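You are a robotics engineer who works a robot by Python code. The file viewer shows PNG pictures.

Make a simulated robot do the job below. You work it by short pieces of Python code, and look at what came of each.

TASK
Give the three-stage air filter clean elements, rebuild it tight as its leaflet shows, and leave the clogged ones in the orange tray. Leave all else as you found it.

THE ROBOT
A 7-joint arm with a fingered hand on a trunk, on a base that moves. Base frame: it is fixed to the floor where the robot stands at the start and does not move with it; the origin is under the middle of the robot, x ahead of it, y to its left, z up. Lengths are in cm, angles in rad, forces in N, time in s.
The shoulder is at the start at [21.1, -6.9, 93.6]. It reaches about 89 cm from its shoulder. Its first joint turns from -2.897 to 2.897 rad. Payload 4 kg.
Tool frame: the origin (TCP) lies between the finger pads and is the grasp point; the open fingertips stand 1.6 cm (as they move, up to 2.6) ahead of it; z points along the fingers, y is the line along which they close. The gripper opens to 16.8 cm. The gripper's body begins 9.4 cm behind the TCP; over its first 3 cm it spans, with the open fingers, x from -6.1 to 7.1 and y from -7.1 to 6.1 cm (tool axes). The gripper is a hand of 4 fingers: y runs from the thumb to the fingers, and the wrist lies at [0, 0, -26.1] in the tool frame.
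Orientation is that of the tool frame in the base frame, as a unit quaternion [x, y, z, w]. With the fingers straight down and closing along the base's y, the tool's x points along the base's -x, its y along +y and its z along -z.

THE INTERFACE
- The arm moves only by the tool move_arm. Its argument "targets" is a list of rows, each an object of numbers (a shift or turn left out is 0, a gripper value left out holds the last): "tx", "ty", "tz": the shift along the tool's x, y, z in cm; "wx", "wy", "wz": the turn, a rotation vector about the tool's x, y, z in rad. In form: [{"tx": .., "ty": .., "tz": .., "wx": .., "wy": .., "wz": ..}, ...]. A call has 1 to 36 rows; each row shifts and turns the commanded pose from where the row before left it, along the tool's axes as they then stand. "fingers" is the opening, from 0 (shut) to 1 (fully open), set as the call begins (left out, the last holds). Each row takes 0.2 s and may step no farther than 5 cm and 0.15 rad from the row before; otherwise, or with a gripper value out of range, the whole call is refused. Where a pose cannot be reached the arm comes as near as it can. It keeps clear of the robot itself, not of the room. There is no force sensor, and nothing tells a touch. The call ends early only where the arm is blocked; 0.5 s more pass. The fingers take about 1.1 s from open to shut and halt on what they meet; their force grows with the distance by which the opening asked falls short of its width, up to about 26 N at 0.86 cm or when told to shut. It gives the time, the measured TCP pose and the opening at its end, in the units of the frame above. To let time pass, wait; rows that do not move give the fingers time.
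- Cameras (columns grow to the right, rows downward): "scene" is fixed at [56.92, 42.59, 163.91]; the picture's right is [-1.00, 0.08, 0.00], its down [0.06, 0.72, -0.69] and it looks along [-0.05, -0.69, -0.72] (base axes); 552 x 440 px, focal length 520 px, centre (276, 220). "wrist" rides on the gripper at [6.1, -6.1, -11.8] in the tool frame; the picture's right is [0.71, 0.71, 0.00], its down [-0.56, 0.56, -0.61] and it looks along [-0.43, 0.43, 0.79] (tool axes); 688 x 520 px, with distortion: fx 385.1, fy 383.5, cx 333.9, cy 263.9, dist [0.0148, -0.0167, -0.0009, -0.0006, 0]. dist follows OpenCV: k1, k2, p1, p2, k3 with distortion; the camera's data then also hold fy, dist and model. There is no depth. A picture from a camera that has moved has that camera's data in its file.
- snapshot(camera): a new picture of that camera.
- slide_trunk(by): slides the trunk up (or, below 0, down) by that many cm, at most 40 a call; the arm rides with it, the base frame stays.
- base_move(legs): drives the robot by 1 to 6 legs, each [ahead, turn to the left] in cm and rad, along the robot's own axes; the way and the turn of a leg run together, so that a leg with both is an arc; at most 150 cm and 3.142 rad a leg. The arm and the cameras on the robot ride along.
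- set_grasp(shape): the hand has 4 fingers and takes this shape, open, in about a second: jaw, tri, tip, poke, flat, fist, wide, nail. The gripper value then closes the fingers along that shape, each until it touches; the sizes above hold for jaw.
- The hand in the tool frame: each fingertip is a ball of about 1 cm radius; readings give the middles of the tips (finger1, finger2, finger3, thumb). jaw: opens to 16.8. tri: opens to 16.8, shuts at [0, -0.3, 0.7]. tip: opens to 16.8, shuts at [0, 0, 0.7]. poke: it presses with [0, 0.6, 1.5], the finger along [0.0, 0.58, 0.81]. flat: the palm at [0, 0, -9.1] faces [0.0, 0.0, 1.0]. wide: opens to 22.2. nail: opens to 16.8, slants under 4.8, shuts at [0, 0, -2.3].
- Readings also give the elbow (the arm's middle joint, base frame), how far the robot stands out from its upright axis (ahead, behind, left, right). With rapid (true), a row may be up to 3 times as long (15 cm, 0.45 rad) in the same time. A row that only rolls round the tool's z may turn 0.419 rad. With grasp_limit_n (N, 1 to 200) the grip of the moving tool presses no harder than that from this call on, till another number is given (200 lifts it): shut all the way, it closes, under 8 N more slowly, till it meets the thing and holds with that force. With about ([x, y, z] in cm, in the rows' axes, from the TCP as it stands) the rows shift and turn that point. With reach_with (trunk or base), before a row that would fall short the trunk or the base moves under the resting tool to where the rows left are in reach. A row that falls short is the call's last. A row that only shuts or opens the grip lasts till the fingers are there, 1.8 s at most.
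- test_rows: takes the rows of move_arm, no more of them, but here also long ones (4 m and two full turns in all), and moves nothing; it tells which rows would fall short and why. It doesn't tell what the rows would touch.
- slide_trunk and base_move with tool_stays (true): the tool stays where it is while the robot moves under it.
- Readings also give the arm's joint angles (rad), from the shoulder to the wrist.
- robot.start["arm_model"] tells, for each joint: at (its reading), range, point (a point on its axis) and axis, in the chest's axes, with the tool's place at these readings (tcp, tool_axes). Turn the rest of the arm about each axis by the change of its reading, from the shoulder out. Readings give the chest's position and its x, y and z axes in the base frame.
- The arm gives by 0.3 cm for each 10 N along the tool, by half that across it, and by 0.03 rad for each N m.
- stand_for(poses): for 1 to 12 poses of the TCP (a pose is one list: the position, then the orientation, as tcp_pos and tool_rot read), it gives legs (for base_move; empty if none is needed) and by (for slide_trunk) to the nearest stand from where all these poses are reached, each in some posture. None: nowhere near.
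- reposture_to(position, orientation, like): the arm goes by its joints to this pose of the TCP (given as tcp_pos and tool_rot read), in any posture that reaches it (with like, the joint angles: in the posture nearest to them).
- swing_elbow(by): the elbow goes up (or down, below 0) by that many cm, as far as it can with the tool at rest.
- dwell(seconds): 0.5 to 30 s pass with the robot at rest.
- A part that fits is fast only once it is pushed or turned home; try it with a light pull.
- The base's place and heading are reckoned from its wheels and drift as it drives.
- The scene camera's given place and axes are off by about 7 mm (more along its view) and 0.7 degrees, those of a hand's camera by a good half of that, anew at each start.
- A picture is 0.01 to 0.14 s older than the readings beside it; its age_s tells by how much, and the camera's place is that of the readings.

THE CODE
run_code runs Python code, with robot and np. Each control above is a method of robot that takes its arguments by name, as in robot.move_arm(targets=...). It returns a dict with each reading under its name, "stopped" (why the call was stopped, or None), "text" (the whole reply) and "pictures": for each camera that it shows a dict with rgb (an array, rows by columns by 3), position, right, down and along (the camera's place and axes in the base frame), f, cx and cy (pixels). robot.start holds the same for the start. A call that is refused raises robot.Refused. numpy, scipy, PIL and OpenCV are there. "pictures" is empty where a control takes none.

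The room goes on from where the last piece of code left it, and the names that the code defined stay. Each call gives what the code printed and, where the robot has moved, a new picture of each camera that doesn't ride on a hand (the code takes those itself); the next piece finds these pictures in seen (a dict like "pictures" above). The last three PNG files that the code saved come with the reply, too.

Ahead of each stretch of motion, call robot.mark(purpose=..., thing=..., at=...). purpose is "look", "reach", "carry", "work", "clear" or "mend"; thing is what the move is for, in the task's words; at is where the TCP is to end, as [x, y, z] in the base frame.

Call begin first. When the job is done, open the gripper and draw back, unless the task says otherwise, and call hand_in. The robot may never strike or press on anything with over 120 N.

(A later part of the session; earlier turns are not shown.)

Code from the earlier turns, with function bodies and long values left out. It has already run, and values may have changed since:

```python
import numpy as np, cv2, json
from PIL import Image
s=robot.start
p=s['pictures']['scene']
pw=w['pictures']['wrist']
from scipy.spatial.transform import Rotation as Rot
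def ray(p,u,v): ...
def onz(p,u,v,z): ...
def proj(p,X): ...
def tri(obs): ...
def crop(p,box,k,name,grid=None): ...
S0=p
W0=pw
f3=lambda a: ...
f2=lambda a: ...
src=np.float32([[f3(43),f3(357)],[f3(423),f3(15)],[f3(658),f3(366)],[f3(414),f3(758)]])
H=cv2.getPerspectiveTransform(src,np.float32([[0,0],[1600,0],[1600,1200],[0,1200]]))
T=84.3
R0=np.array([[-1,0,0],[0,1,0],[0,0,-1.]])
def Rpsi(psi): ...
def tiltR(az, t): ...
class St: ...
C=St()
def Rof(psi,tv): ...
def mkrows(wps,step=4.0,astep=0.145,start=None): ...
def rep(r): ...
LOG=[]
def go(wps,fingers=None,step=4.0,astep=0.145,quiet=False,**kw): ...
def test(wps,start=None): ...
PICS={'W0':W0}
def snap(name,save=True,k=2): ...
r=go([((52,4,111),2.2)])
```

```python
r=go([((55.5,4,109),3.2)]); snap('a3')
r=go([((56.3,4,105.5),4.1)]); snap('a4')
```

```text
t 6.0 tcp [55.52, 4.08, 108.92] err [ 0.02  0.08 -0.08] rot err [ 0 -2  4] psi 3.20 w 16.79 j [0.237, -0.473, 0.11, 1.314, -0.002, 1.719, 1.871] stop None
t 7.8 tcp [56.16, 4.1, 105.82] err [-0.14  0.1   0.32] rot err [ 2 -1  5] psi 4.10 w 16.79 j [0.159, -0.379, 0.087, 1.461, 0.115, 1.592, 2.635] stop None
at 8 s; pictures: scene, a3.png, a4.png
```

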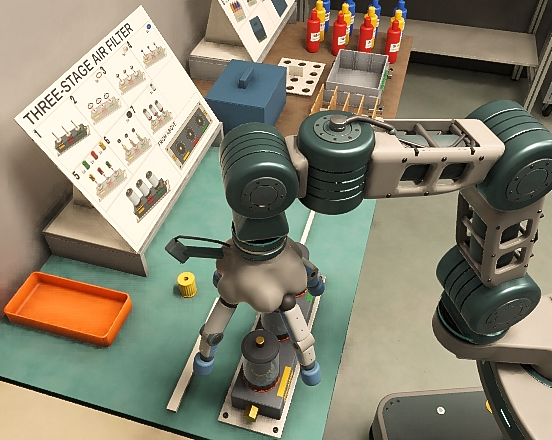

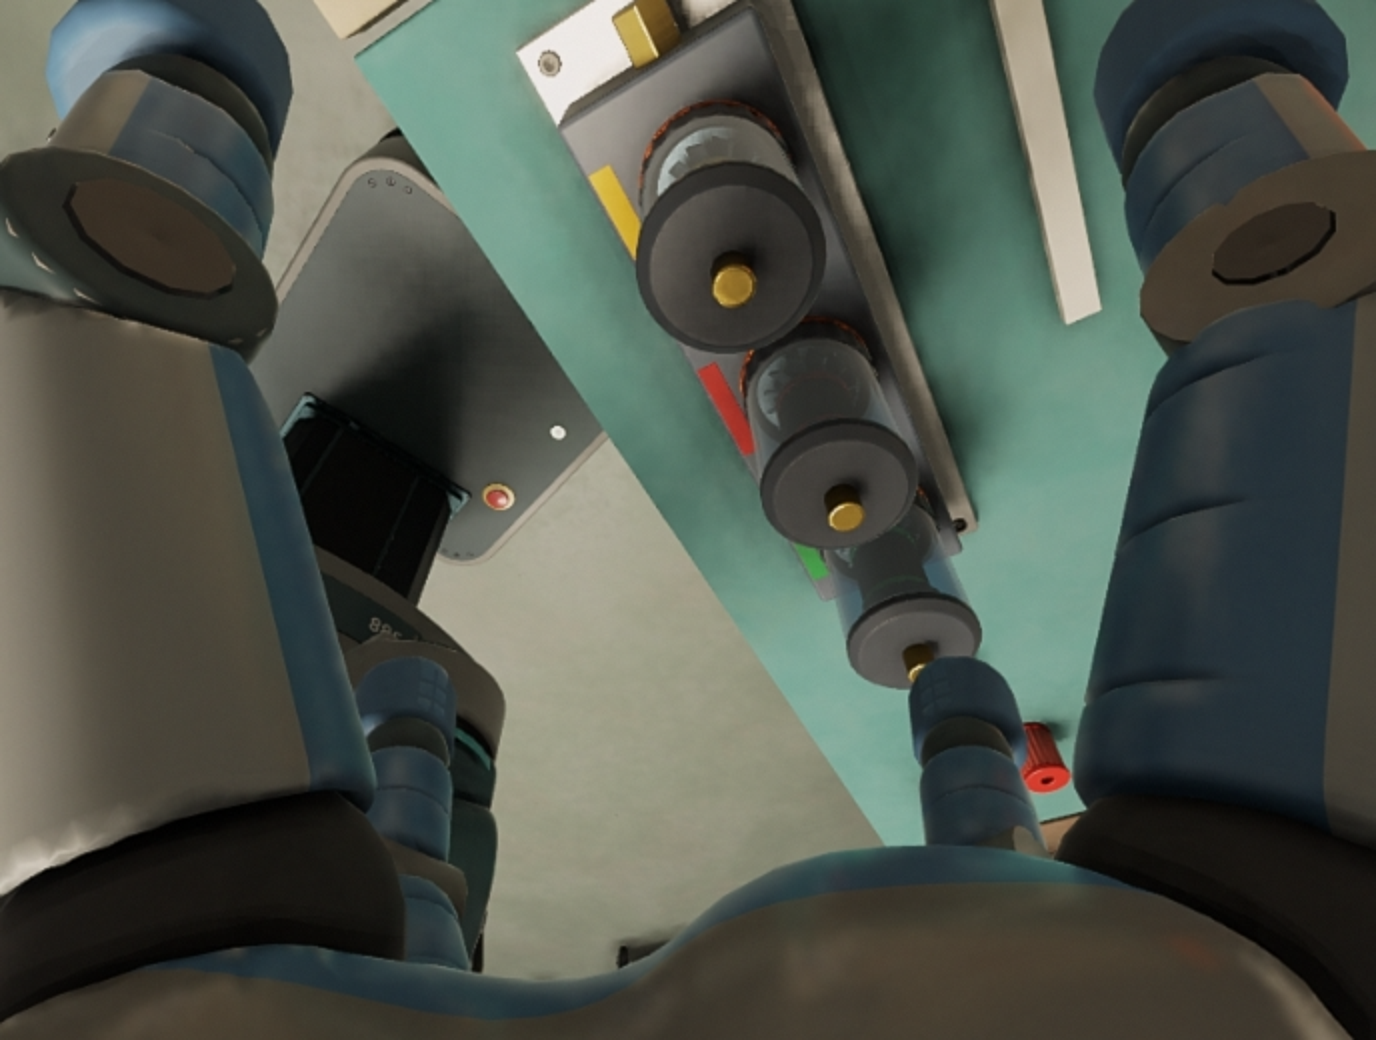

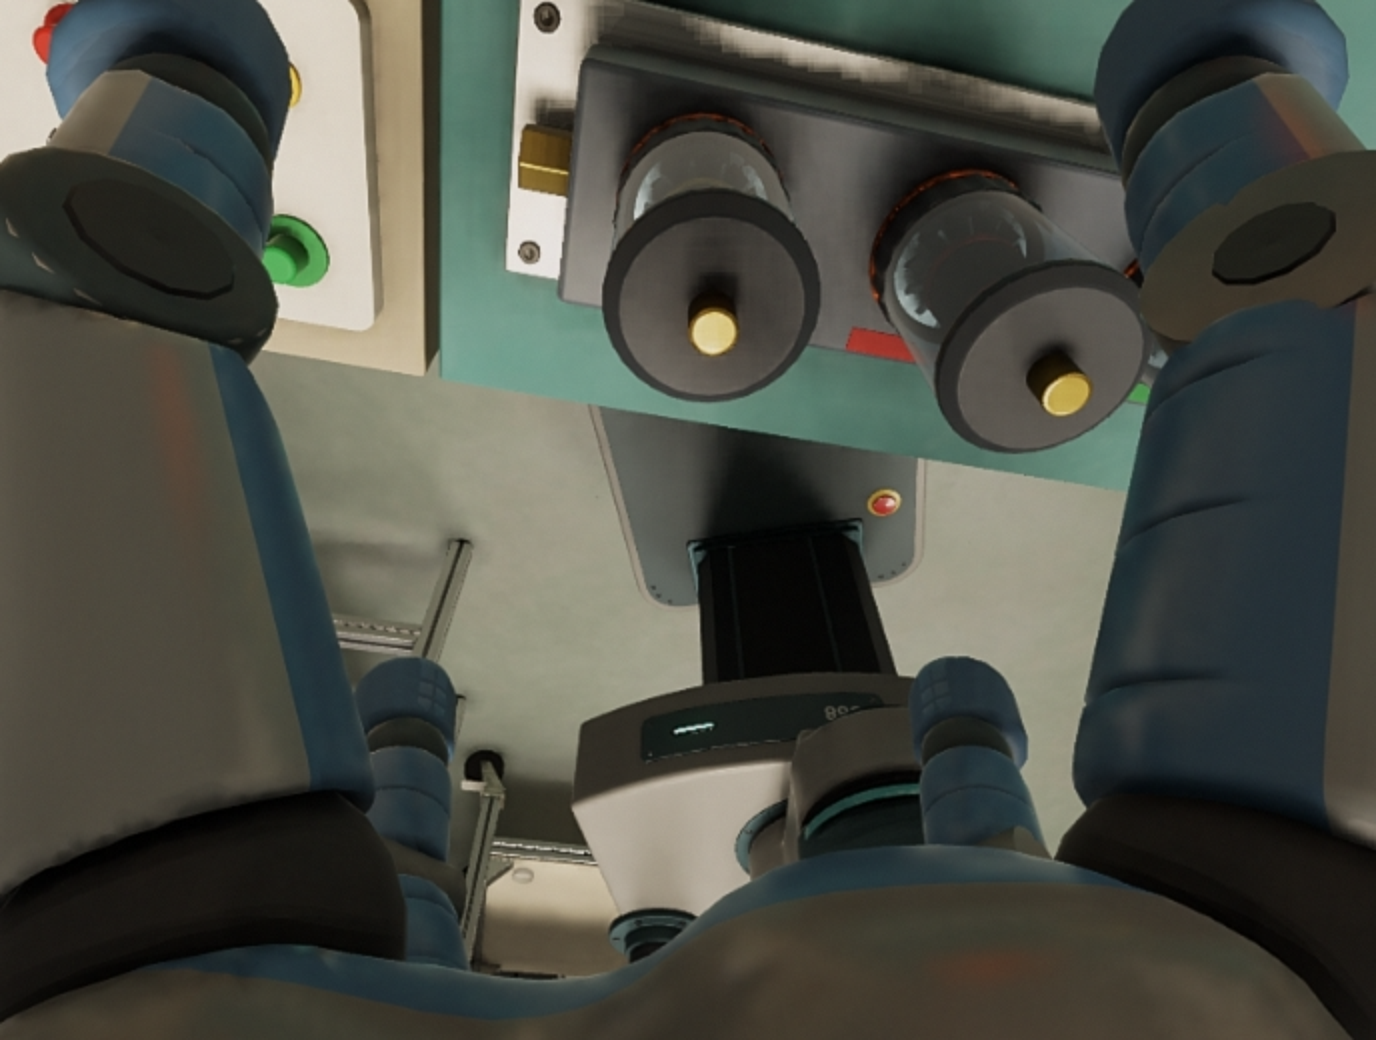

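```python
from PIL import ImageDraw
PICS['S0']=S0
OBS={
'kY':{'a1':(669,533),'a2':(827,328),'a3':(733,286),'a4':(713,331)},
'kR':{'a1':(447,525),'a2':(682,526),'a3':(845,515),'a4':(1066,394)},
'kG':{'a2':(580,666)},
'b1':{'W0':(444,364),'a1':(787,311),'a2':(780,11),'a3':(549,62),'a4':(528,251)},
'b2':{'W0':(329,415),'a1':(768,442),'a2':(934,121),'a4':(546,16)},
'eY':{'a1':(436,647),'a2':(907,601)},
'eR':{'a2':(470,796),'a3':(1047,780)},
'pc1':{'W0':(468,371),'a1':(809,293),'a3':(516,50),'a4':(506,269)},
'tc':{'W0':(589,366),'a1':(882,165),'a3':(357,58),'a4':(441,377)},
'r1':{'a2':(824,530),'a3':(1101,310)},
'r2':{'a2':(804,519),'a3':(1067,323)},
'gp':{'W0':(545,492),'a1':(977,304),'a4':(279,264)},
}
OBS={k:{n:(f2(u),f2(v)) for n,(u,v) in o.items()} for k,o in OBS.items()}
for k,uv in dict(kY=(259.6,339.3),kR=(277.4,289.8),kG=(292.7,247.3),b1=(275,429.3),b2=(225,414.7),eY=(f3(559),f3(835)),eR=(311.3,181),pc1=(279.8,437)).items(): OBS[k]['S0']=uv
def sheet(O,name,h=12,k=8):
    items=[(a,n,uv) for a,o in O.items() for n,uv in o.items()]
    cols=8; W=(2*h+1)*k; im=Image.new('RGB',(cols*W,((len(items)-1)//cols+1)*W)); d=ImageDraw.Draw(im)
    for i,(a,n,(u,v)) in enumerate(items):
        M=np.float32([[1/k,0,u-(W-1)/2/k],[0,1/k,v-(W-1)/2/k]])
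        t=cv2.warpAffine(PICS[n]['rgb'],M,(W,W),flags=cv2.INTER_CUBIC|cv2.WARP_INVERSE_MAP)
        x,y=i%cols*W,i//cols*W; im.paste(Image.fromarray(t),(x,y)); d.text((x+2,y+2),a+' '+n,fill=(255,0,255))
        d.line([x+W/2-6,y+W/2,x+W/2+6,y+W/2],fill=(0,255,255)); d.line([x+W/2,y+W/2-6,x+W/2,y+W/2+6],fill=(0,255,255))
    im.save(name)
sheet(OBS,'sheet.png',h=14,k=7)
AM=s['arm_model']
def fk(r):
    q=r['joint angles']; R=np.eye(3); t=np.zeros(3)
    for i in range(7):
        a=np.array(AM['axis'][i]);a/=np.linalg.norm(a); pt=np.array(AM['point'][i]); Ri=Rot.from_rotvec(a*(q[i]-AM['at'][i])).as_matrix()
        t=t+R@(pt-Ri@pt); R=R@Ri
    A=np.array(r['chest axes']).T
    return np.array(r['chest position'])+A@(R@np.array(AM['tcp'])+t), A@R@np.array(AM['tool_axes']).T
for (cp,psi,tv,r),n in zip([(np.array(s['tcp_pos']),0,np.zeros(3),s)]+LOG,['W0','a1','a2','a3','a4']):
    q=PICS[n]; Rm=Rot.from_quat(r['tool_rot']).as_matrix(); P,Rf=fk(r)
    Rc=np.stack([q['right'],q['down'],q['along']],1)
    print(n,cp,r['tcp_pos'],P,Rot.from_matrix(Rm.T@Rf).as_rotvec()*1000,'cam',Rm.T@(q['position']-r['tcp_pos']),Rot.from_matrix(Rm.T@Rc).as_rotvec()*1000)
```

```text
W0 [ 38.09  11.37 114.  ] [38.09, 11.37, 114.0] [ 38.07  11.36 114.07] [-2.38 -0.31  3.77] cam [  6.15  -5.99 -11.92] [-628.18 -260.21  757.  ]
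a1 [ 46.   7. 113.] [45.96, 7.15, 112.79] [ 46.05   7.11 112.96] [ 1.09  0.04 -3.12] cam [  6.05  -6.   -12.14] [-623.21 -258.35  756.59]
a2 [ 52.   4. 111.] [51.93, 4.28, 111.09] [ 51.99   4.22 111.15] [ 1.46 -0.2  -1.  ] cam [  6.19  -6.02 -12.01] [-626.18 -261.17  757.35]
a3 [ 55.5   4.  109. ] [55.52, 4.08, 108.92] [ 55.45   4.04 109.03] [-0.54  0.63  0.22] cam [  6.12  -6.06 -12.06] [-628.07 -259.56  757.61]
a4 [ 56.3   4.  105.5] [56.16, 4.1, 105.82] [ 56.17   4.06 105.65] [ 0.68 -0.59 -3.93] cam [  6.14  -6.22 -11.66] [-627.35 -258.28  754.3 ]
at 8 s; pictures: sheet.png
```

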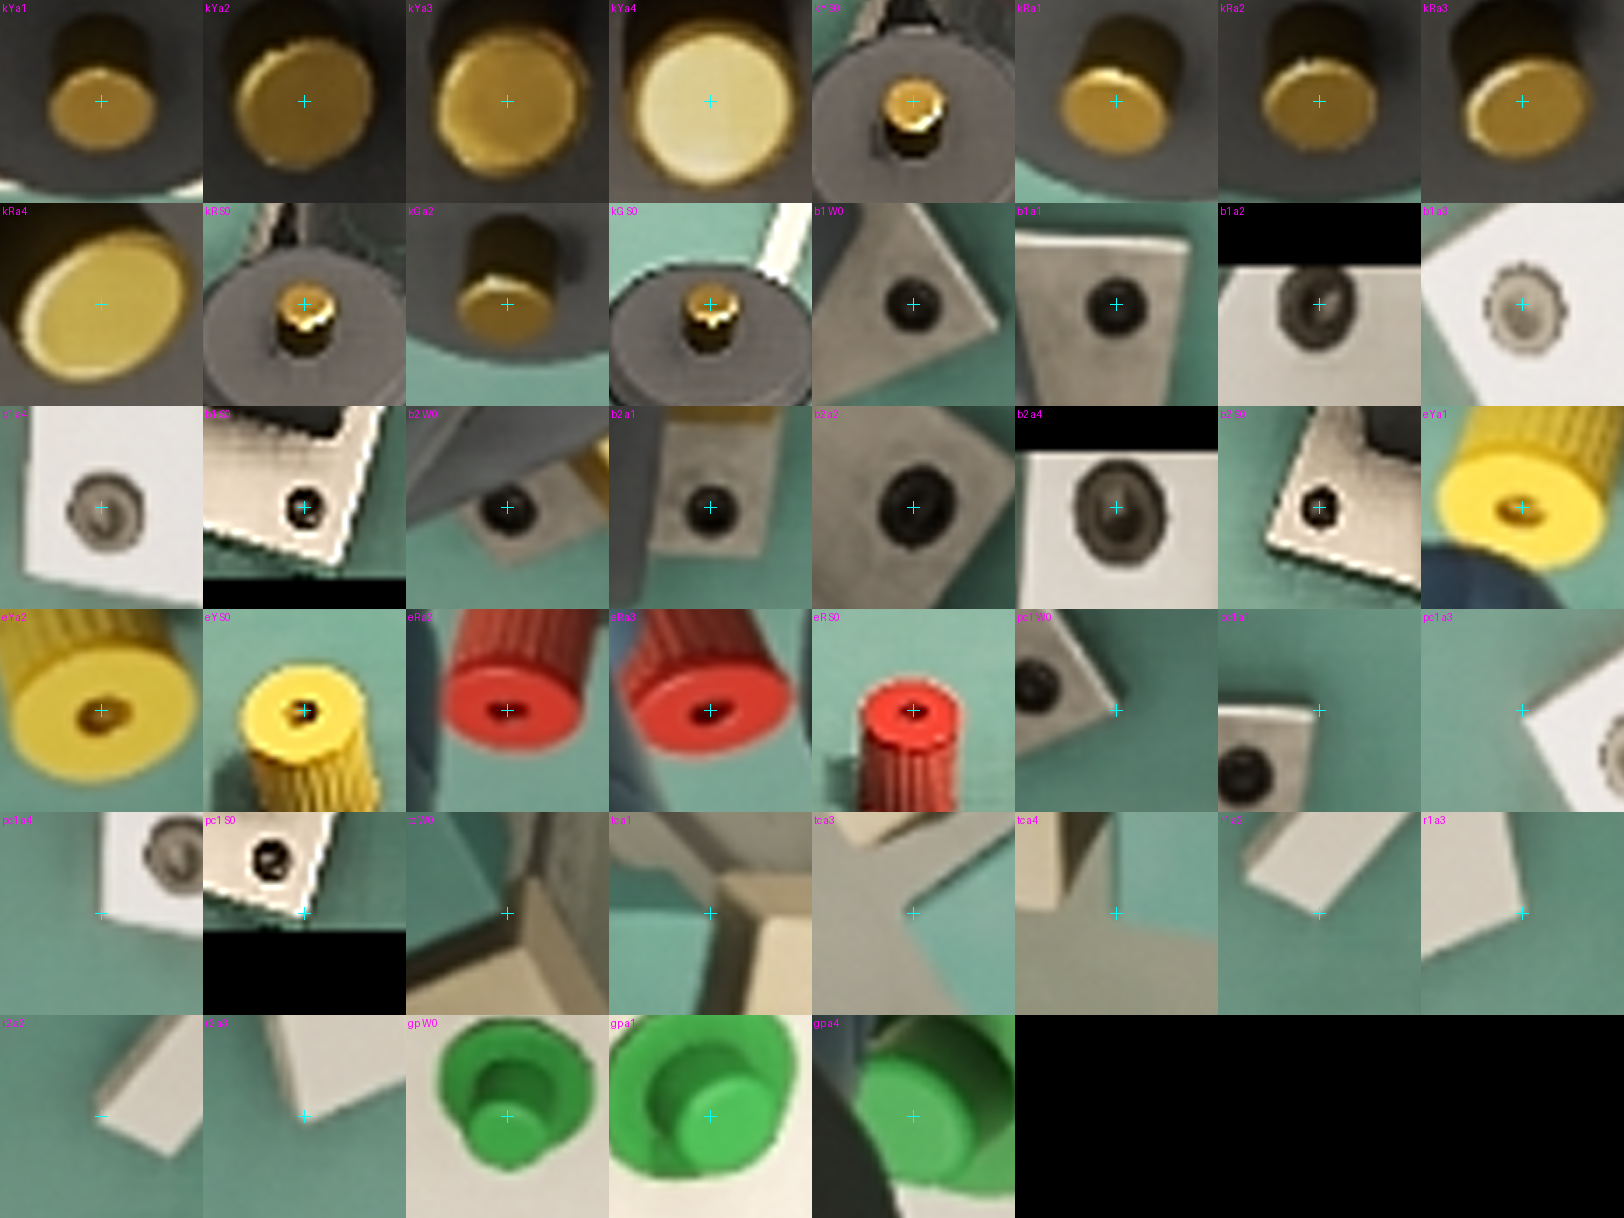

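```python
from scipy.optimize import least_squares
corr={('kY','a1'):(0,9),('kY','a2'):(2,5),('kY','a3'):(0,4),('kY','a4'):(3,7),('kY','S0'):(0,1),('kR','a1'):(-2,12),('kR','a2'):(1,6),('kR','a3'):(5,7),('kR','a4'):(3,4),('kR','S0'):(1,-1),('kG','a2'):(-2,8),('kG','S0'):(0,-2),
('b1','a1'):(0,3),('b1','a2'):(-1,2),('b1','a3'):(2,5),('b1','a4'):(5,5),('b1','S0'):(1,1),('b2','W0'):(1,1),('b2','a1'):(1,3),('b2','a2'):(4,-1),('b2','a4'):(4,5),('eY','a1'):(-2,3),('eY','a2'):(2,6),('eY','S0'):(-2,2),('eR','a2'):(1,0),('eR','a3'):(1,1),
('pc1','W0'):(2,0),('pc1','a1'):(-3,6),('pc1','a3'):(-1,8),('pc1','a4'):(0,4),('pc1','S0'):(0,5),('tc','W0'):(0,0),('tc','a1'):(2,0),('tc','a3'):(-10,4),('tc','a4'):(0,8),('r1','a2'):(0,4),('r1','a3'):(2,0),('r2','a2'):(-6,4),('r2','a3'):(-2,8),('gp','W0'):(0,19),('gp','a1'):(18,15)}
for (a,n),(du,dv) in corr.items(): OBS[a][n]=(OBS[a][n][0]+du/7,OBS[a][n][1]+dv/7)
del OBS['gp']['a4']
def Rcam(q):
    M=np.stack([q['right'],q['down'],q['along']],1); U,_,Vt=np.linalg.svd(M); return U@Vt
def adj(q,x):
    M=Rcam(q); o=dict(q); o['position']=np.array(q['position'])+M@x[:3]; M=M@Rot.from_rotvec(x[3:6]).as_matrix()
    o['right'],o['down'],o['along']=M.T; return o
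def bundle(OBS,sp=0.03,sr=0.001,verbose=True):
    names=sorted({n for o in OBS.values() for n in o if n[0]!='S'}); pts=list(OBS)
    X0=[tri([(PICS[n],*uv) for n,uv in OBS[a].items()])[0] for a in pts]
    def unpack(x):
        cams={n:adj(PICS[n],x[:6]+x[12+6*i:18+6*i]) for i,n in enumerate(names)}
        for n in PICS:
            if n[0]=='S': cams[n]=adj(PICS[n],x[6:12])
        return cams,x[12+6*len(names):].reshape(-1,3)
    def res(x):
        cams,X=unpack(x); r=[]
        for a,Xi in zip(pts,X):
            for n,uv in OBS[a].items(): r+=list((proj(cams[n],Xi)[0]-uv)/0.4)
        r+=list(x[:3]/0.3)+list(x[3:6]/0.007)+list(x[6:9]/0.7)+list(x[9:12]/0.012)
        r+=list((x[12:12+6*len(names)].reshape(-1,6)/np.array([sp]*3+[sr]*3)).ravel())
        return np.array(r)
    x0=np.concatenate([np.zeros(12+6*len(names)),np.ravel(X0)])
    o=least_squares(res,x0,loss='soft_l1',x_scale='jac'); cams,X=unpack(o.x)
    cov=np.linalg.inv(o.jac.T@o.jac); sd=np.sqrt(np.diag(cov))
    if verbose:
        print('cost',o.cost,'wrist',o.x[:3],o.x[3:6]*1000,'sd',sd[:3],sd[3:6]*1000,'scene',o.x[6:9],o.x[9:12]*1000)
        for i,n in enumerate(names): print(n,o.x[12+6*i:15+6*i],o.x[15+6*i:18+6*i]*1000)
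        for i,(a,Xi) in enumerate(zip(pts,X)): print(a,Xi,sd[12+6*len(names)+3*i:][:3],{n:round(float(np.linalg.norm(proj(cams[n],Xi)[0]-uv)),1) for n,uv in OBS[a].items()})
    return o.x[:6],o.x[6:12],dict(zip(pts,X)),cams
XW,XS,PT,CAM=bundle(OBS,0.005,0.0002)
XW,XS,PT,CAM=bundle(OBS,0.1,0.002)
for (cp,psi,tv,r),n in zip([(np.array(s['tcp_pos']),0,np.zeros(3),s)]+LOG,['W0','a1','a2','a3','a4']):
    q=PICS[n]; P,Rf=fk(r)
    print(n,'cam in fk',Rf.T@(q['position']-P),Rot.from_matrix(Rf.T@Rcam(q)).as_rotvec()*1000)
print(repr(PICS['a4']['position']),PICS['a4']['right'].tolist())
```

```text
cost 22.62554495436563 wrist [-0.31  0.15  0.05] [-12.1   -1.4    3.96] sd [0.05 0.2  0.25] [2.8  2.   2.28] scene [-0.73  0.11 -0.72] [14.7   3.2   4.42]
W0 [ 0. -0.  0.] [0.09 0.05 0.03]
a1 [0. 0. 0.] [-0.42  0.06  0.01]
a2 [-0.  0.  0.] [-0.03 -0.08 -0.02]
a3 [-0. -0. -0.] [ 0.13 -0.17 -0.04]
a4 [ 0. -0. -0.] [0.01 0.11 0.03]
kY [ 56.81   3.24 100.25] [0.03 0.03 0.31] {'a1': 0.5, 'a2': 0.8, 'a3': 0.4, 'a4': 0.1, 'S0': 0.1}
kR [ 53.55  -5.27 100.25] [0.03 0.05 0.31] {'a1': 0.2, 'a2': 0.1, 'a3': 0.5, 'a4': 0.5, 'S0': 0.1}
kG [ 50.28 -13.8  100.28] [0.06 0.46 0.52] {'a2': 0.1, 'S0': 0.2}
b1 [55.19 10.3  86.26] [0.03 0.03 0.32] {'W0': 0.3, 'a1': 0.7, 'a2': 0.2, 'a3': 0.3, 'a4': 0.3, 'S0': 0.0}
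b2 [62.7   7.44 86.27] [0.03 0.04 0.32] {'W0': 0.3, 'a1': 0.7, 'a2': 0.3, 'a4': 0.0, 'S0': 0.3}
eY [ 69.43 -17.61  89.22] [0.13 0.16 0.37] {'a1': 0.5, 'a2': 0.4, 'S0': 0.2}
eR [ 42.89 -42.57  89.27] [0.16 0.39 0.41] {'a2': 0.2, 'a3': 0.0, 'S0': 0.2}
pc1 [54.61 11.52 86.14] [0.03 0.03 0.32] {'W0': 0.4, 'a1': 0.3, 'a3': 0.4, 'a4': 0.1, 'S0': 0.3}
tc [49.92 16.32 85.16] [0.04 0.03 0.32] {'W0': 1.3, 'a1': 0.4, 'a3': 1.1, 'a4': 0.2}
r1 [ 64.07 -15.2   86.18] [0.08 0.16 0.4 ] {'a2': 0.3, 'a3': 0.2}
r2 [ 62.57 -14.67  86.09] [0.07 0.15 0.39] {'a2': 0.0, 'a3': 0.0}
gp [56.98 19.35 88.56] [0.28 0.15 0.58] {'W0': 0.0, 'a1': 0.0}
cost 8.117365627716328 wrist [-0.35  0.19  0.33] [-5.82  0.83 -0.1 ] sd [0.09 0.28 0.35] [3.28 3.5  4.3 ] scene [-0.54 -0.32 -0.37] [6.98 0.26 1.31]
W0 [ 0.01 -0.04  0.03] [ 0.57  0.43 -0.21]
a1 [ 0.01  0.04 -0.02] [-1.33  0.34 -0.21]
a2 [-0.02  0.02  0.05] [ 0.44  0.26 -0.46]
a3 [-0.03 -0.02 -0.01] [-0.07 -1.    0.38]
a4 [ 0.    0.02 -0.02] [-0.17 -0.05  0.5 ]
kY [ 56.76   3.28 100.16] [0.08 0.07 0.48] {'a1': 0.1, 'a2': 0.3, 'a3': 0.2, 'a4': 0.1, 'S0': 0.1}
kR [ 53.57  -5.18 100.14] [0.09 0.11 0.48] {'a1': 0.1, 'a2': 0.2, 'a3': 0.2, 'a4': 0.1, 'S0': 0.1}
kG [ 50.35 -13.71 100.06] [0.12 0.48 0.65] {'a2': 0.0, 'S0': 0.1}
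b1 [55.13 10.34 85.98] [0.08 0.08 0.56] {'W0': 0.3, 'a1': 0.2, 'a2': 0.2, 'a3': 0.3, 'a4': 0.2, 'S0': 0.1}
b2 [62.66  7.5  85.95] [0.13 0.1  0.57] {'W0': 0.1, 'a1': 0.2, 'a2': 0.2, 'a4': 0.1, 'S0': 0.4}
eY [ 69.45 -17.42  88.94] [0.24 0.27 0.59] {'a1': 0.1, 'a2': 0.1, 'S0': 0.0}
eR [ 43.13 -42.26  88.94] [0.29 0.67 0.66] {'a2': 0.1, 'a3': 0.0, 'S0': 0.1}
pc1 [54.56 11.56 85.88] [0.09 0.09 0.56] {'W0': 0.1, 'a1': 0.4, 'a3': 0.2, 'a4': 0.3, 'S0': 0.3}
tc [49.88 16.34 84.9 ] [0.09 0.11 0.57] {'W0': 0.6, 'a1': 0.1, 'a3': 0.3, 'a4': 0.1}
r1 [ 64.12 -15.14  85.78] [0.19 0.29 0.64] {'a2': 0.1, 'a3': 0.1}
r2 [ 62.62 -14.61  85.7 ] [0.18 0.28 0.64] {'a2': 0.2, 'a3': 0.1}
gp [57.39 19.65 87.42] [0.34 0.23 0.83] {'W0': 0.2, 'a1': 0.1}
W0 cam in fk [  6.1   -5.98 -11.87] [-626.15 -259.55  753.06]
a1 cam in fk [  6.14  -6.05 -11.96] [-623.98 -259.01  759.76]
a2 cam in fk [  6.2   -6.12 -11.95] [-627.39 -260.79  758.62]
a3 cam in fk [  6.2   -6.11 -11.95] [-627.83 -260.26  757.11]
a4 cam in fk [  6.11  -6.22 -11.84] [-627.41 -258.78  758.37]
array([ 64.76,   2.59, 117.49]) [-0.1748, -0.9846, -0.0011]
at 8 s; pictures: none, as the robot has not moved
```

```python
XW,XS,PT,CAM=bundle(OBS,0.03,0.001,False)
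print(XW,{k:v for k,v in PT.items() if k[0] in 'ke'})
STN={'Y':np.array([56.8,3.26]),'R':np.array([53.55,-5.24]),'G':np.array([50.3,-13.74])}
P3=lambda xy,z:np.array([xy[0],xy[1],z],float)
F=lambda w:w/16.8
robot.mark(purpose='reach',thing='bowl of the coarse (yellow) stage',at=list(P3(STN['Y'],97.9)))
r=go([(P3(STN['Y'],103.5),4.3,None,0.8),(P3(STN['Y'],97.9),4.3,None,2)],fingers=F(7.0)); snap('b1'); print(r['fingertips'])
```

```text
[-0.34  0.2   0.29 -0.01  0.    0.  ] {'kY': array([ 56.77,   3.27, 100.18]), 'kR': array([ 53.56,  -5.2 , 100.16]), 'kG': array([ 50.33, -13.74, 100.09]), 'eY': array([ 69.43, -17.46,  89.  ]), 'eR': array([ 43.04, -42.48,  88.88])}
t 9.5 tcp [56.6, 3.5, 97.84] err [-0.2   0.24 -0.06] rot err [-3 -1 -1] psi 4.30 w 7.3 j [0.126, -0.286, 0.096, 1.719, 0.002, 1.33, 2.889] stop None
[[4.8, -0.05, 0.63], [-0.07, 4.84, 0.72], [-4.81, -0.09, 0.72], [0.01, -4.65, 0.74]]
at 9 s; pictures: scene, b1.png
```

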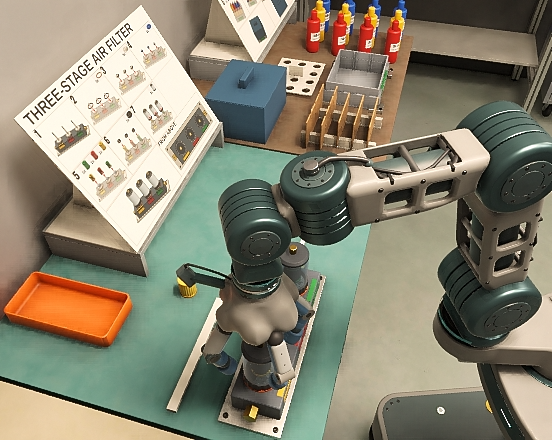

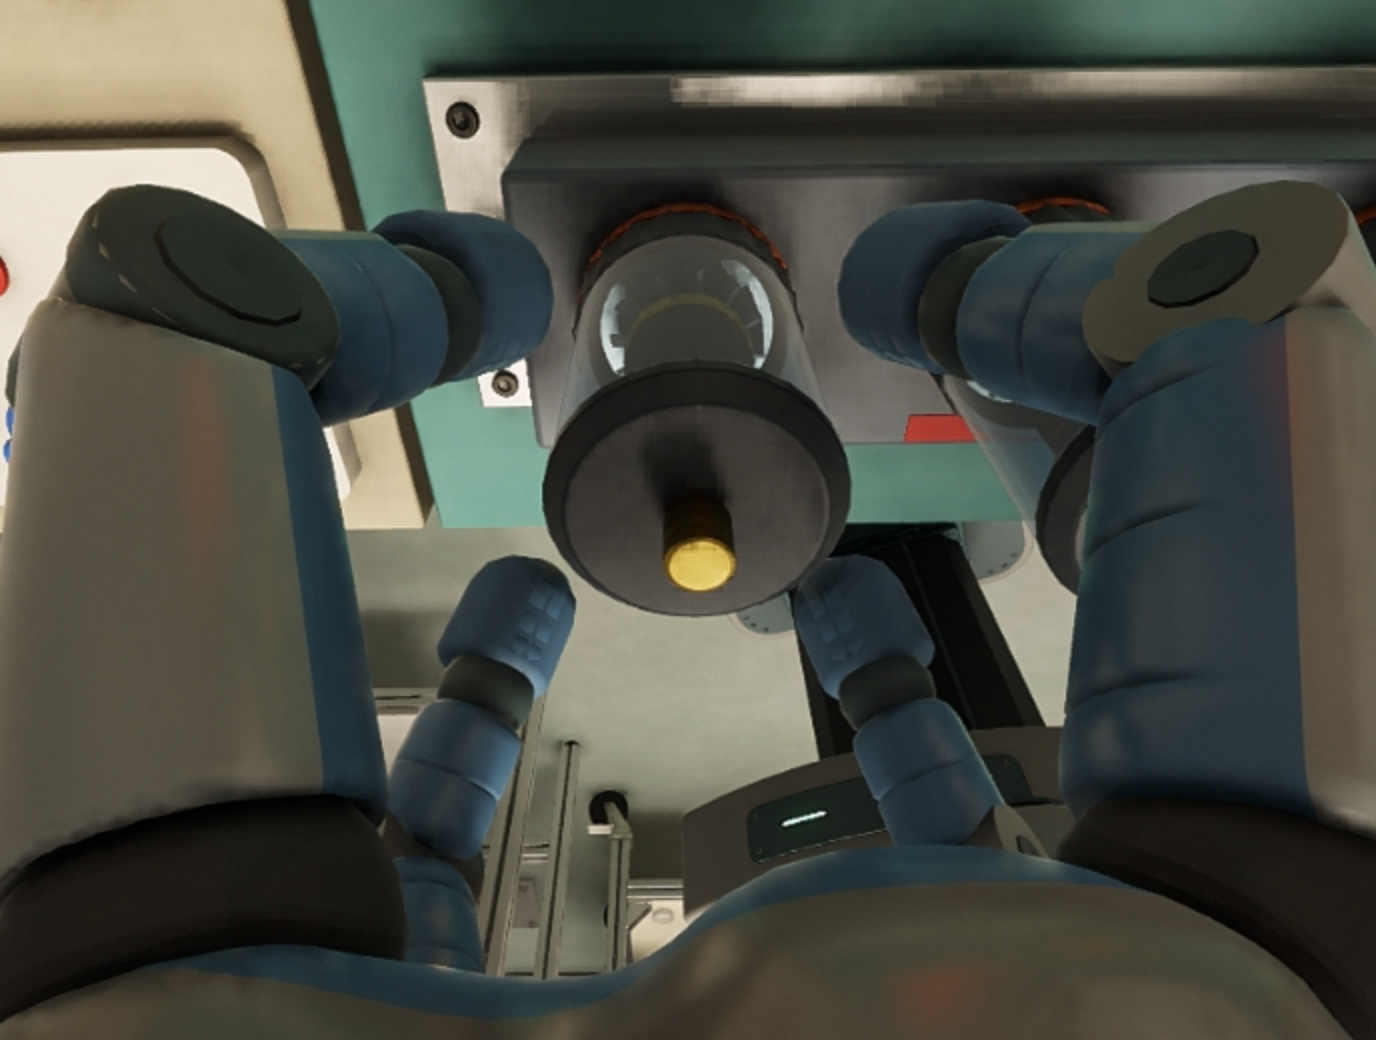

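```python
def cam(n): return adj(PICS[n],XW)
ms=[];mr=[]
for n in ['W0','a1','a2','a3','a4','b1']:
    q=PICS[n];Rm=Rot.from_quat(q['quat']).as_matrix(); ms.append(Rm.T@(q['position']-q['tcp'])); mr.append(Rot.from_matrix(Rm.T@Rcam(q)).as_rotvec())
print(np.mean(ms,0),np.mean(mr,0)*1000)
MP=np.array([6.12,-6.12,-11.85]); MR=Rot.from_rotvec(np.mean(mr,0)).as_matrix(); print(np.round(MR.T,3).tolist())
def toolpose(n):
    q=PICS[n];R=Rcam(q)@MR.T; return q['position']-R@MP,R
for n in ['a1','a2','a3','a4','b1']:
    P,R=toolpose(n); print(n,P,P-PICS[n]['cp'],Rot.from_matrix(R@PICS[n]['cR'].T).as_rotvec()*1000)
print('knob',onz(cam('b1'),f2(699),f2(564),100.17),proj(cam('b1'),PT['kY'])*2+1)
def tray_(n,u,v):
    o,d=ray(cam(n),u,v);P,R=toolpose(n);return R.T@(o-P),R.T@d
o,d=tray_('b1',f2(230),f2(268)); print('knuckle',o+d*(-1.15-o[1])/d[1])
o,d=tray_('b1',f2(1203),f2(268)); print('knuckle',o+d*(1.15-o[0])/d[0])
def circ(c,r,z,n=72):
    a=np.linspace(0,2*np.pi,n); return np.stack([c[0]+r*np.cos(a),c[1]+r*np.sin(a),np.full(n,z)],1)
def overlay(n,curves,name,box=None,k=4,q=None):
    q=q or (cam(n) if n[0]!='S' else adj(PICS[n],XS)); H,W=q['rgb'].shape[:2]; box=box or (0,0,W,H)
    im=Image.fromarray(q['rgb']).crop(box); im=im.resize((im.width*k,im.height*k),Image.BICUBIC); d=ImageDraw.Draw(im)
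    for c in curves:
        for u,v in proj(q,c):
            x=(u-box[0]+.5)*k;y=(v-box[1]+.5)*k; d.ellipse([x-1,y-1,x+1,y+1],fill=(255,0,255))
    im.save(name)
overlay('b1',[circ(STN['Y'],2.75,98.8),circ(STN['Y'],2.4,99.25),circ(STN['Y'],2.8,90.2),circ(STN['Y'],0.55,100.15)],'ov.png',(240,80,460,330),5)
```

```text
[  6.16  -6.07 -11.97] [-626.89 -259.5   756.89]
[[0.707, 0.708, -0.0], [-0.559, 0.557, -0.614], [-0.435, 0.434, 0.789]]
a1 [ 46.06   7.15 113.05] [0.06 0.15 0.05] [ 1.06  8.15 -5.06]
a2 [ 52.02   4.27 111.25] [0.02 0.27 0.25] [ 2.47  5.09 -7.24]
a3 [ 55.51   4.01 109.14] [0.01 0.01 0.14] [-1.1   2.38 -4.21]
a4 [ 56.25   4.11 105.64] [-0.05  0.11  0.14] [ 1.44 -0.79 -1.87]
b1 [56.7   3.33 98.02] [-0.1   0.07  0.12] [-1.19  4.32 -0.67]
knob [ 56.65   3.18 100.17] [[691.72 560.9 ]]
knuckle [ 27.13  -1.15 -44.65]
knuckle [  1.15 -20.01 -30.38]
at 9 s; pictures: ov.png
```

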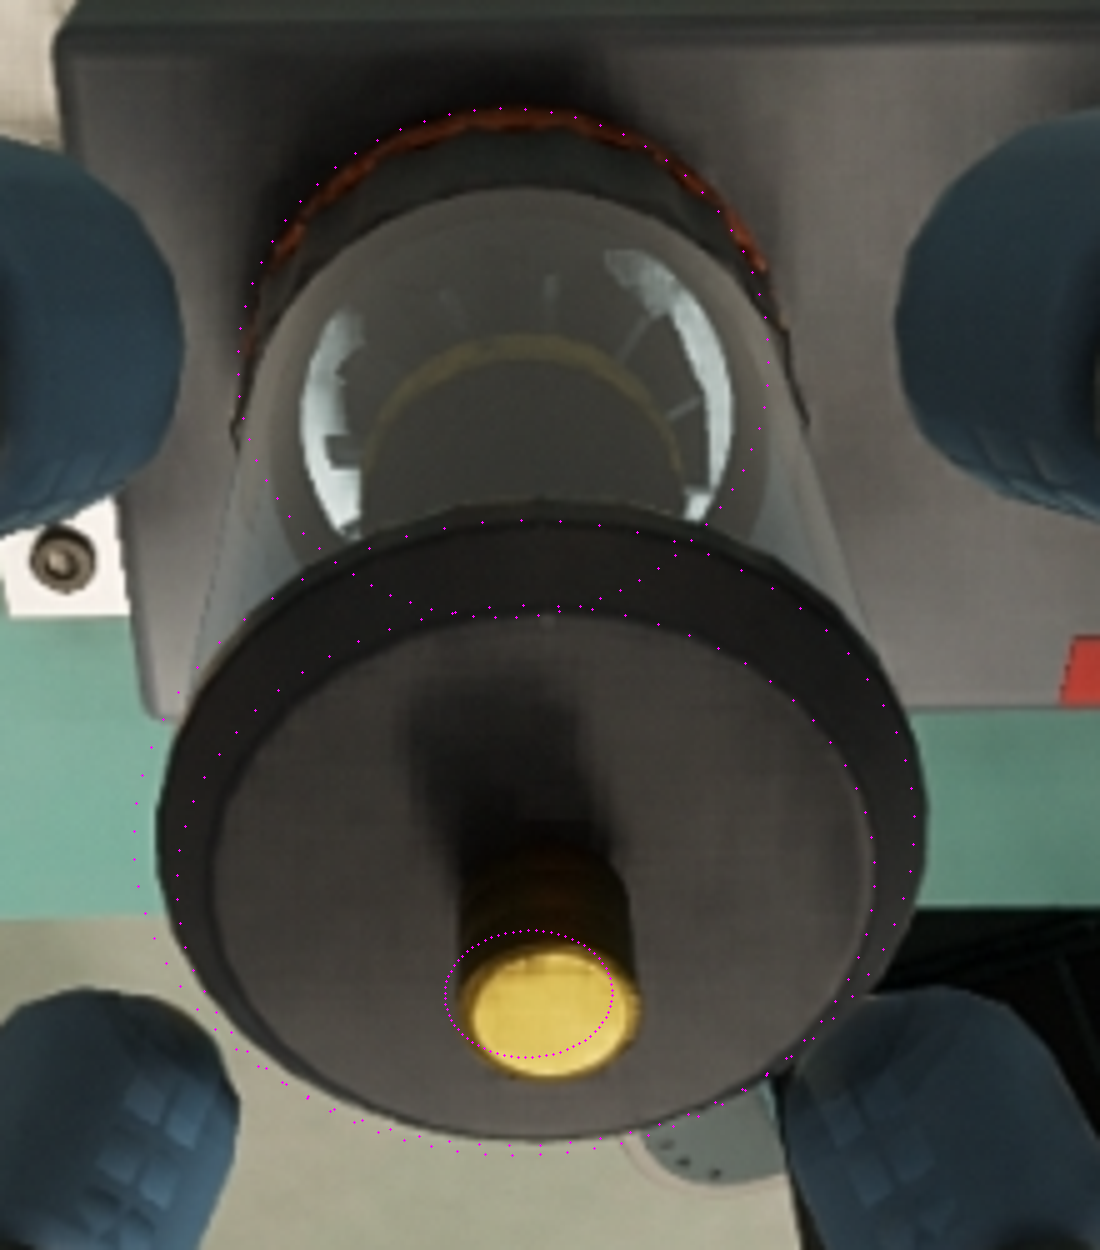

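```python
o,d=tray_('b1',f2(230),f2(268)); print('knuckle',o+d*(1.15-o[0])/d[0])
o,d=tray_('b1',f2(1203),f2(268)); print('knuckle',o+d*(-1.15-o[1])/d[1])
def grip(w,n=1,**kw):
    r=robot.move_arm(targets=[{}]*n if False else [dict(tx=0.0)]*n,fingers=float(F(w)),**kw); C.last=r; rep(r); print('  tips',r['fingertips']); return r
def st(n,save=True):
    snap(n,save); P,R=toolpose(n); print('  ',n,'pose',P,'d',P-C.p,'rot',Rot.from_matrix(R@PICS[n]['cR'].T).as_rotvec()*1000); return P
robot.mark(purpose='work',thing='bowl of the coarse (yellow) stage',at=list(P3(STN['Y'],98.2)))
grip(0); st('b2')
r=go([(P3(STN['Y'],98.0),3.1)]); st('b3'); print(r['fingertips'])
```

```text
knuckle [ 1.15 -7.16 -4.87]
knuckle [ 7.24 -1.15 -5.07]
t 11.3 tcp [56.64, 3.54, 97.82] err [-0.16  0.28 -0.08] rot err [-6  2 -1] psi 4.30 w 5.07 j [0.124, -0.288, 0.096, 1.719, 0.009, 1.33, 2.883] stop None
  tips [[3.51, 0.03, 0.62], [-0.01, 3.44, 0.59], [-3.23, 0.01, 0.56], [0.01, -3.17, 0.57]]
   b2 pose [56.87  3.4  98.03] d [0.07 0.14 0.13] rot [-2.99  3.17  0.13]
t 13.6 tcp [56.52, 3.44, 97.91] err [-0.28  0.18 -0.09] rot err [-4 -2  0] psi 3.10 w 5.07 j [0.283, -0.52, 0.126, 1.682, 0.024, 1.335, 1.742] stop None
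   b3 pose [56.48  3.54 97.99] d [-0.32  0.28 -0.01] rot [-3.69 -0.91  2.02]
[[3.42, -0.03, 0.6], [-0.01, 3.44, 0.59], [-3.23, 0.01, 0.56], [-0.03, -3.17, 0.52]]
at 14 s; pictures: scene, b2.png, b3.png
```

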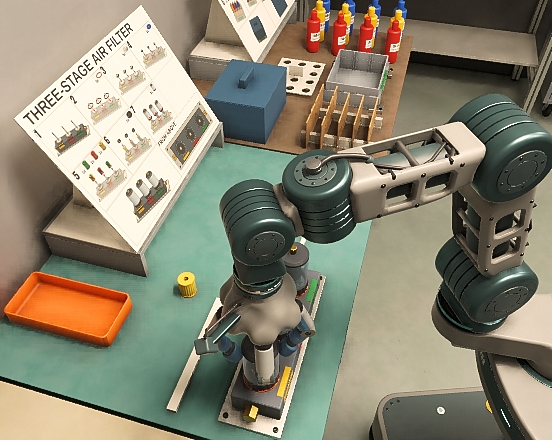

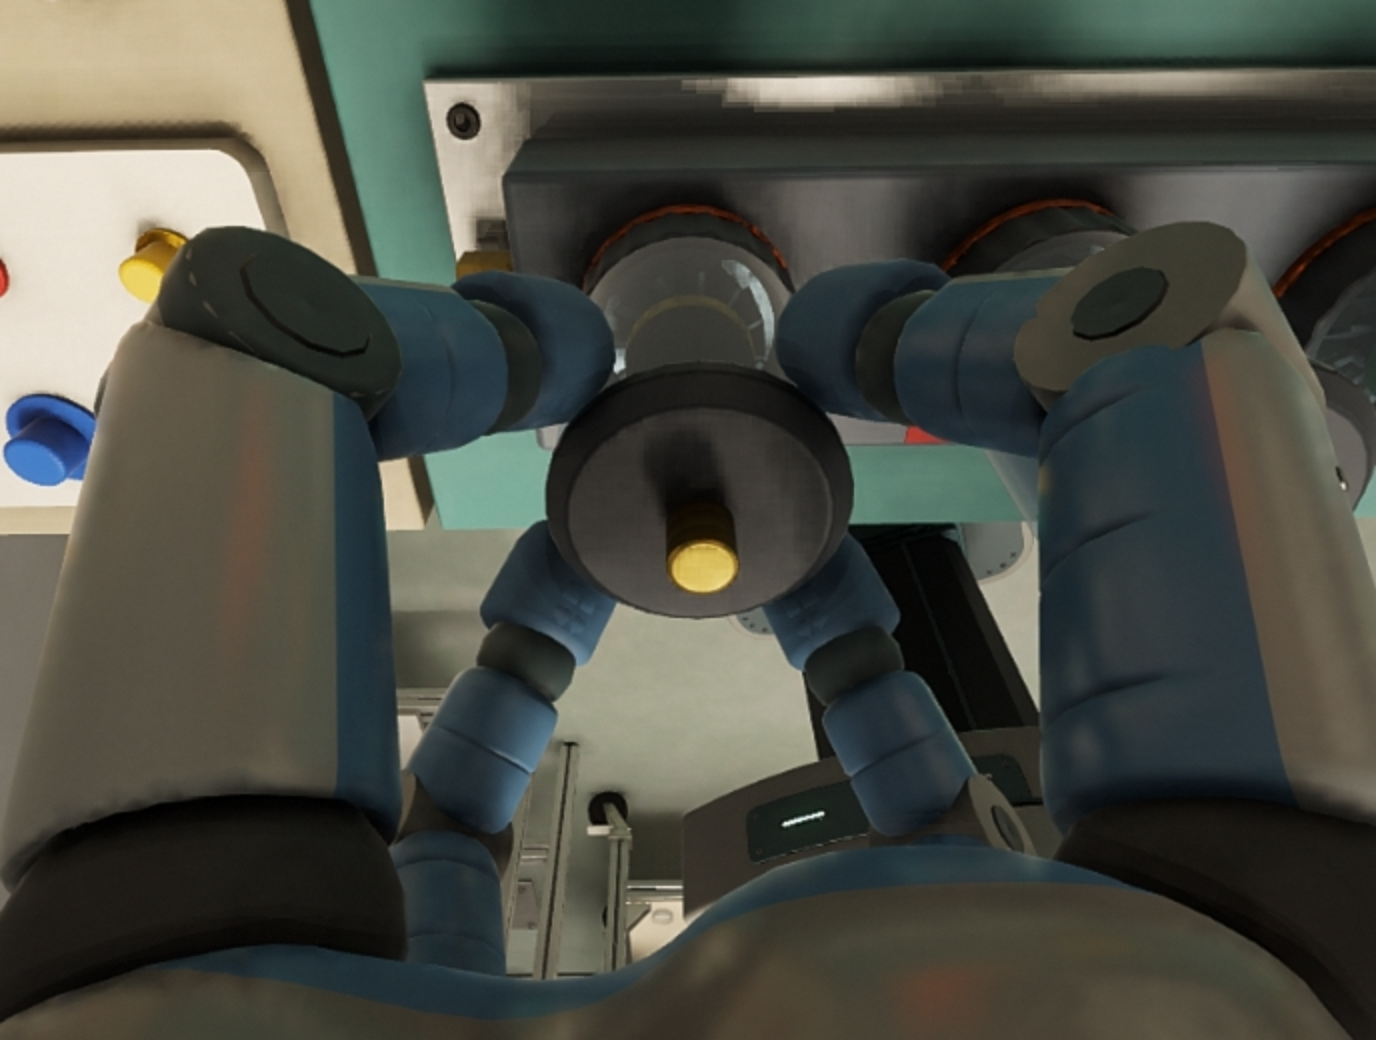

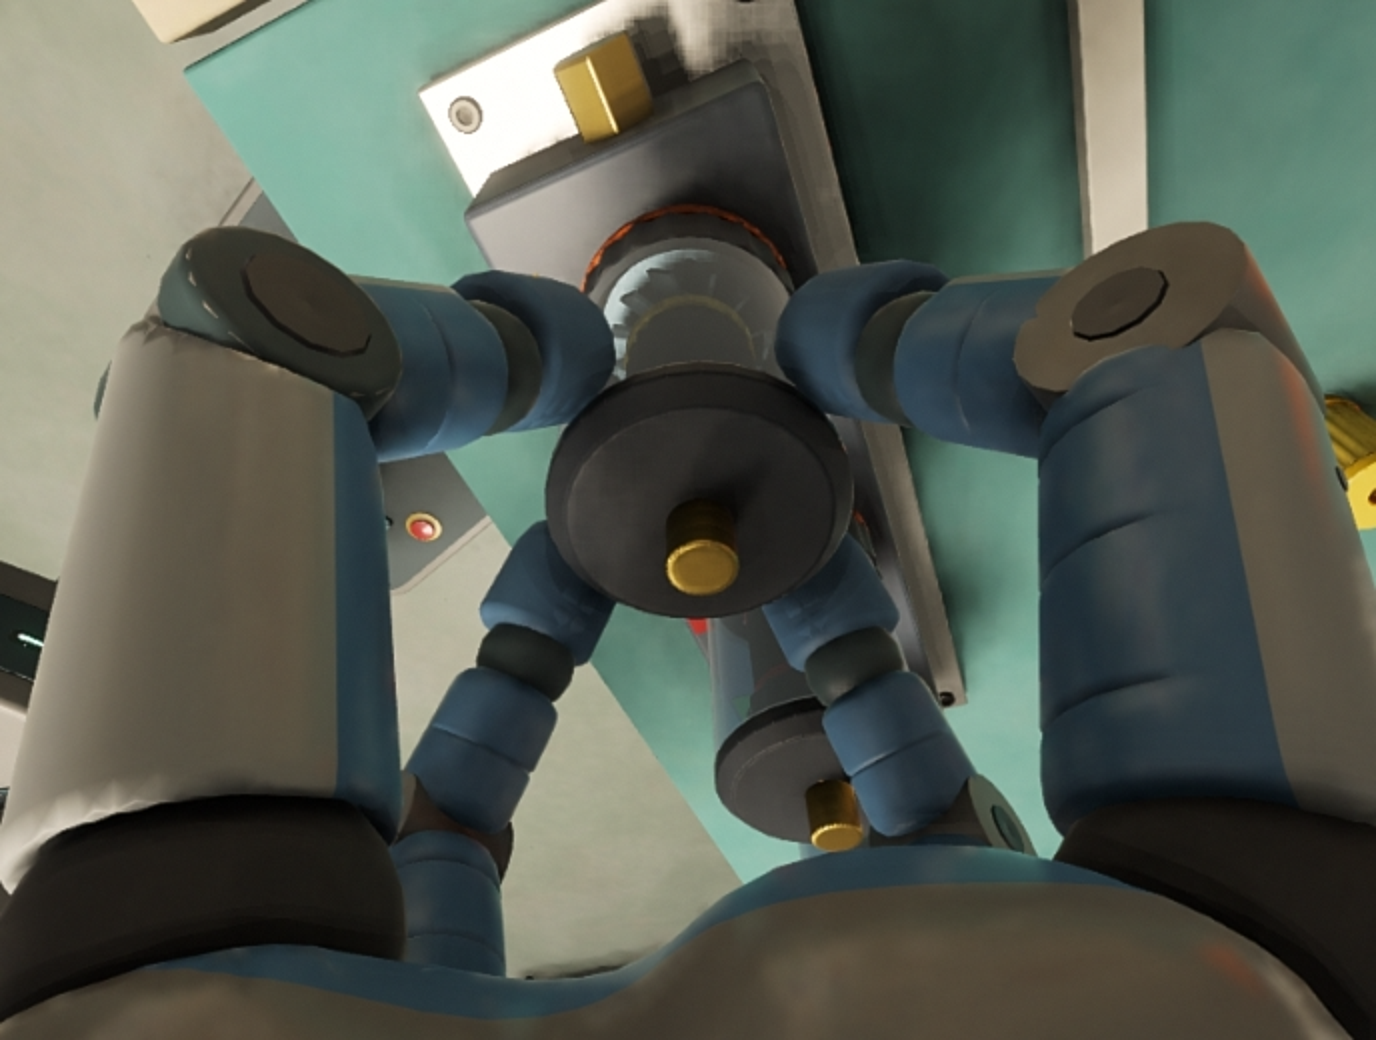

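```python
def screw(axis,psi1,z1,off=(0,0),astep=0.4,**kw):
    n=int(np.ceil(abs(psi1-C.psi)/astep-1e-9)); w=[]
    for i in range(1,n+1):
        ps=C.psi+(psi1-C.psi)*i/n; z=C.p[2]+(z1-C.p[2])*i/n
        w.append((P3(axis,z)-Rpsi(ps)@np.array([off[0],off[1],0]),ps))
    try: return go(w,astep=astep+1e-3,**kw)
    except robot.Refused as e:
        print('refused',e); raise
def toff(r):
    t=np.array(r['fingertips']); return np.array([(t[0,0]+t[2,0])/2,(t[1,1]+t[3,1])/2])
AX={'Y':np.array([56.68,3.2])}
r=screw(AX['Y'],0.9,98.35,(0.11,0.13)); st('b4'); print(r['fingertips'])
```

```text
refused row 1 steps farther than a row can; nothing moved
Traceback (most recent call last):
  File "code11", line 13, in <module>
    r=screw(AX['Y'],0.9,98.35,(0.11,0.13)); st('b4'); print(r['fingertips'])
  File "code11", line 7, in screw
    try: return go(w,astep=astep+1e-3,**kw)
                ~~^^^^^^^^^^^^^^^^^^^^^^^^^
  File "code4", line 34, in go
    r=robot.move_arm(targets=rows[i:i+36],**kw)
Refused: row 1 steps farther than a row can; nothing moved
at 14 s; pictures: scene
```

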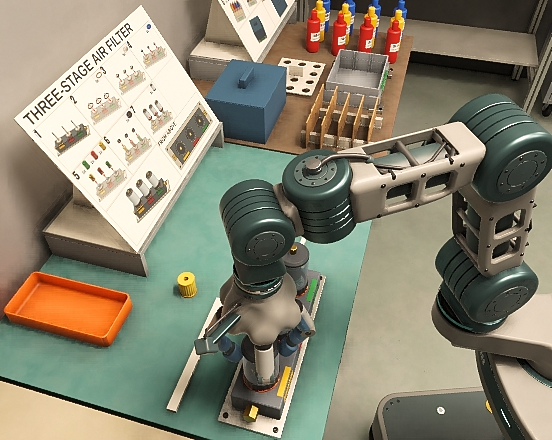

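```python
r=screw(AX['Y'],0.9,98.35,(0.11,0.13),astep=0.3,rapid=True); st('b4'); print(r['fingertips'])
```

```text
t 15.8 tcp [56.51, 3.08, 97.95] err [-0.14  0.05 -0.4 ] rot err [-5 -2 -4] psi 0.90 w 5.06 j [0.52, -0.829, 0.211, 1.564, 0.005, 1.361, -0.374] stop None
   b4 pose [56.69  3.09 98.11] d [ 0.04  0.06 -0.24] rot [-0.27 -5.01  4.04]
[[3.42, -0.03, 0.6], [-0.01, 3.44, 0.59], [-3.23, 0.01, 0.56], [-0.03, -3.17, 0.52]]
at 16 s; pictures: scene, b4.png
```

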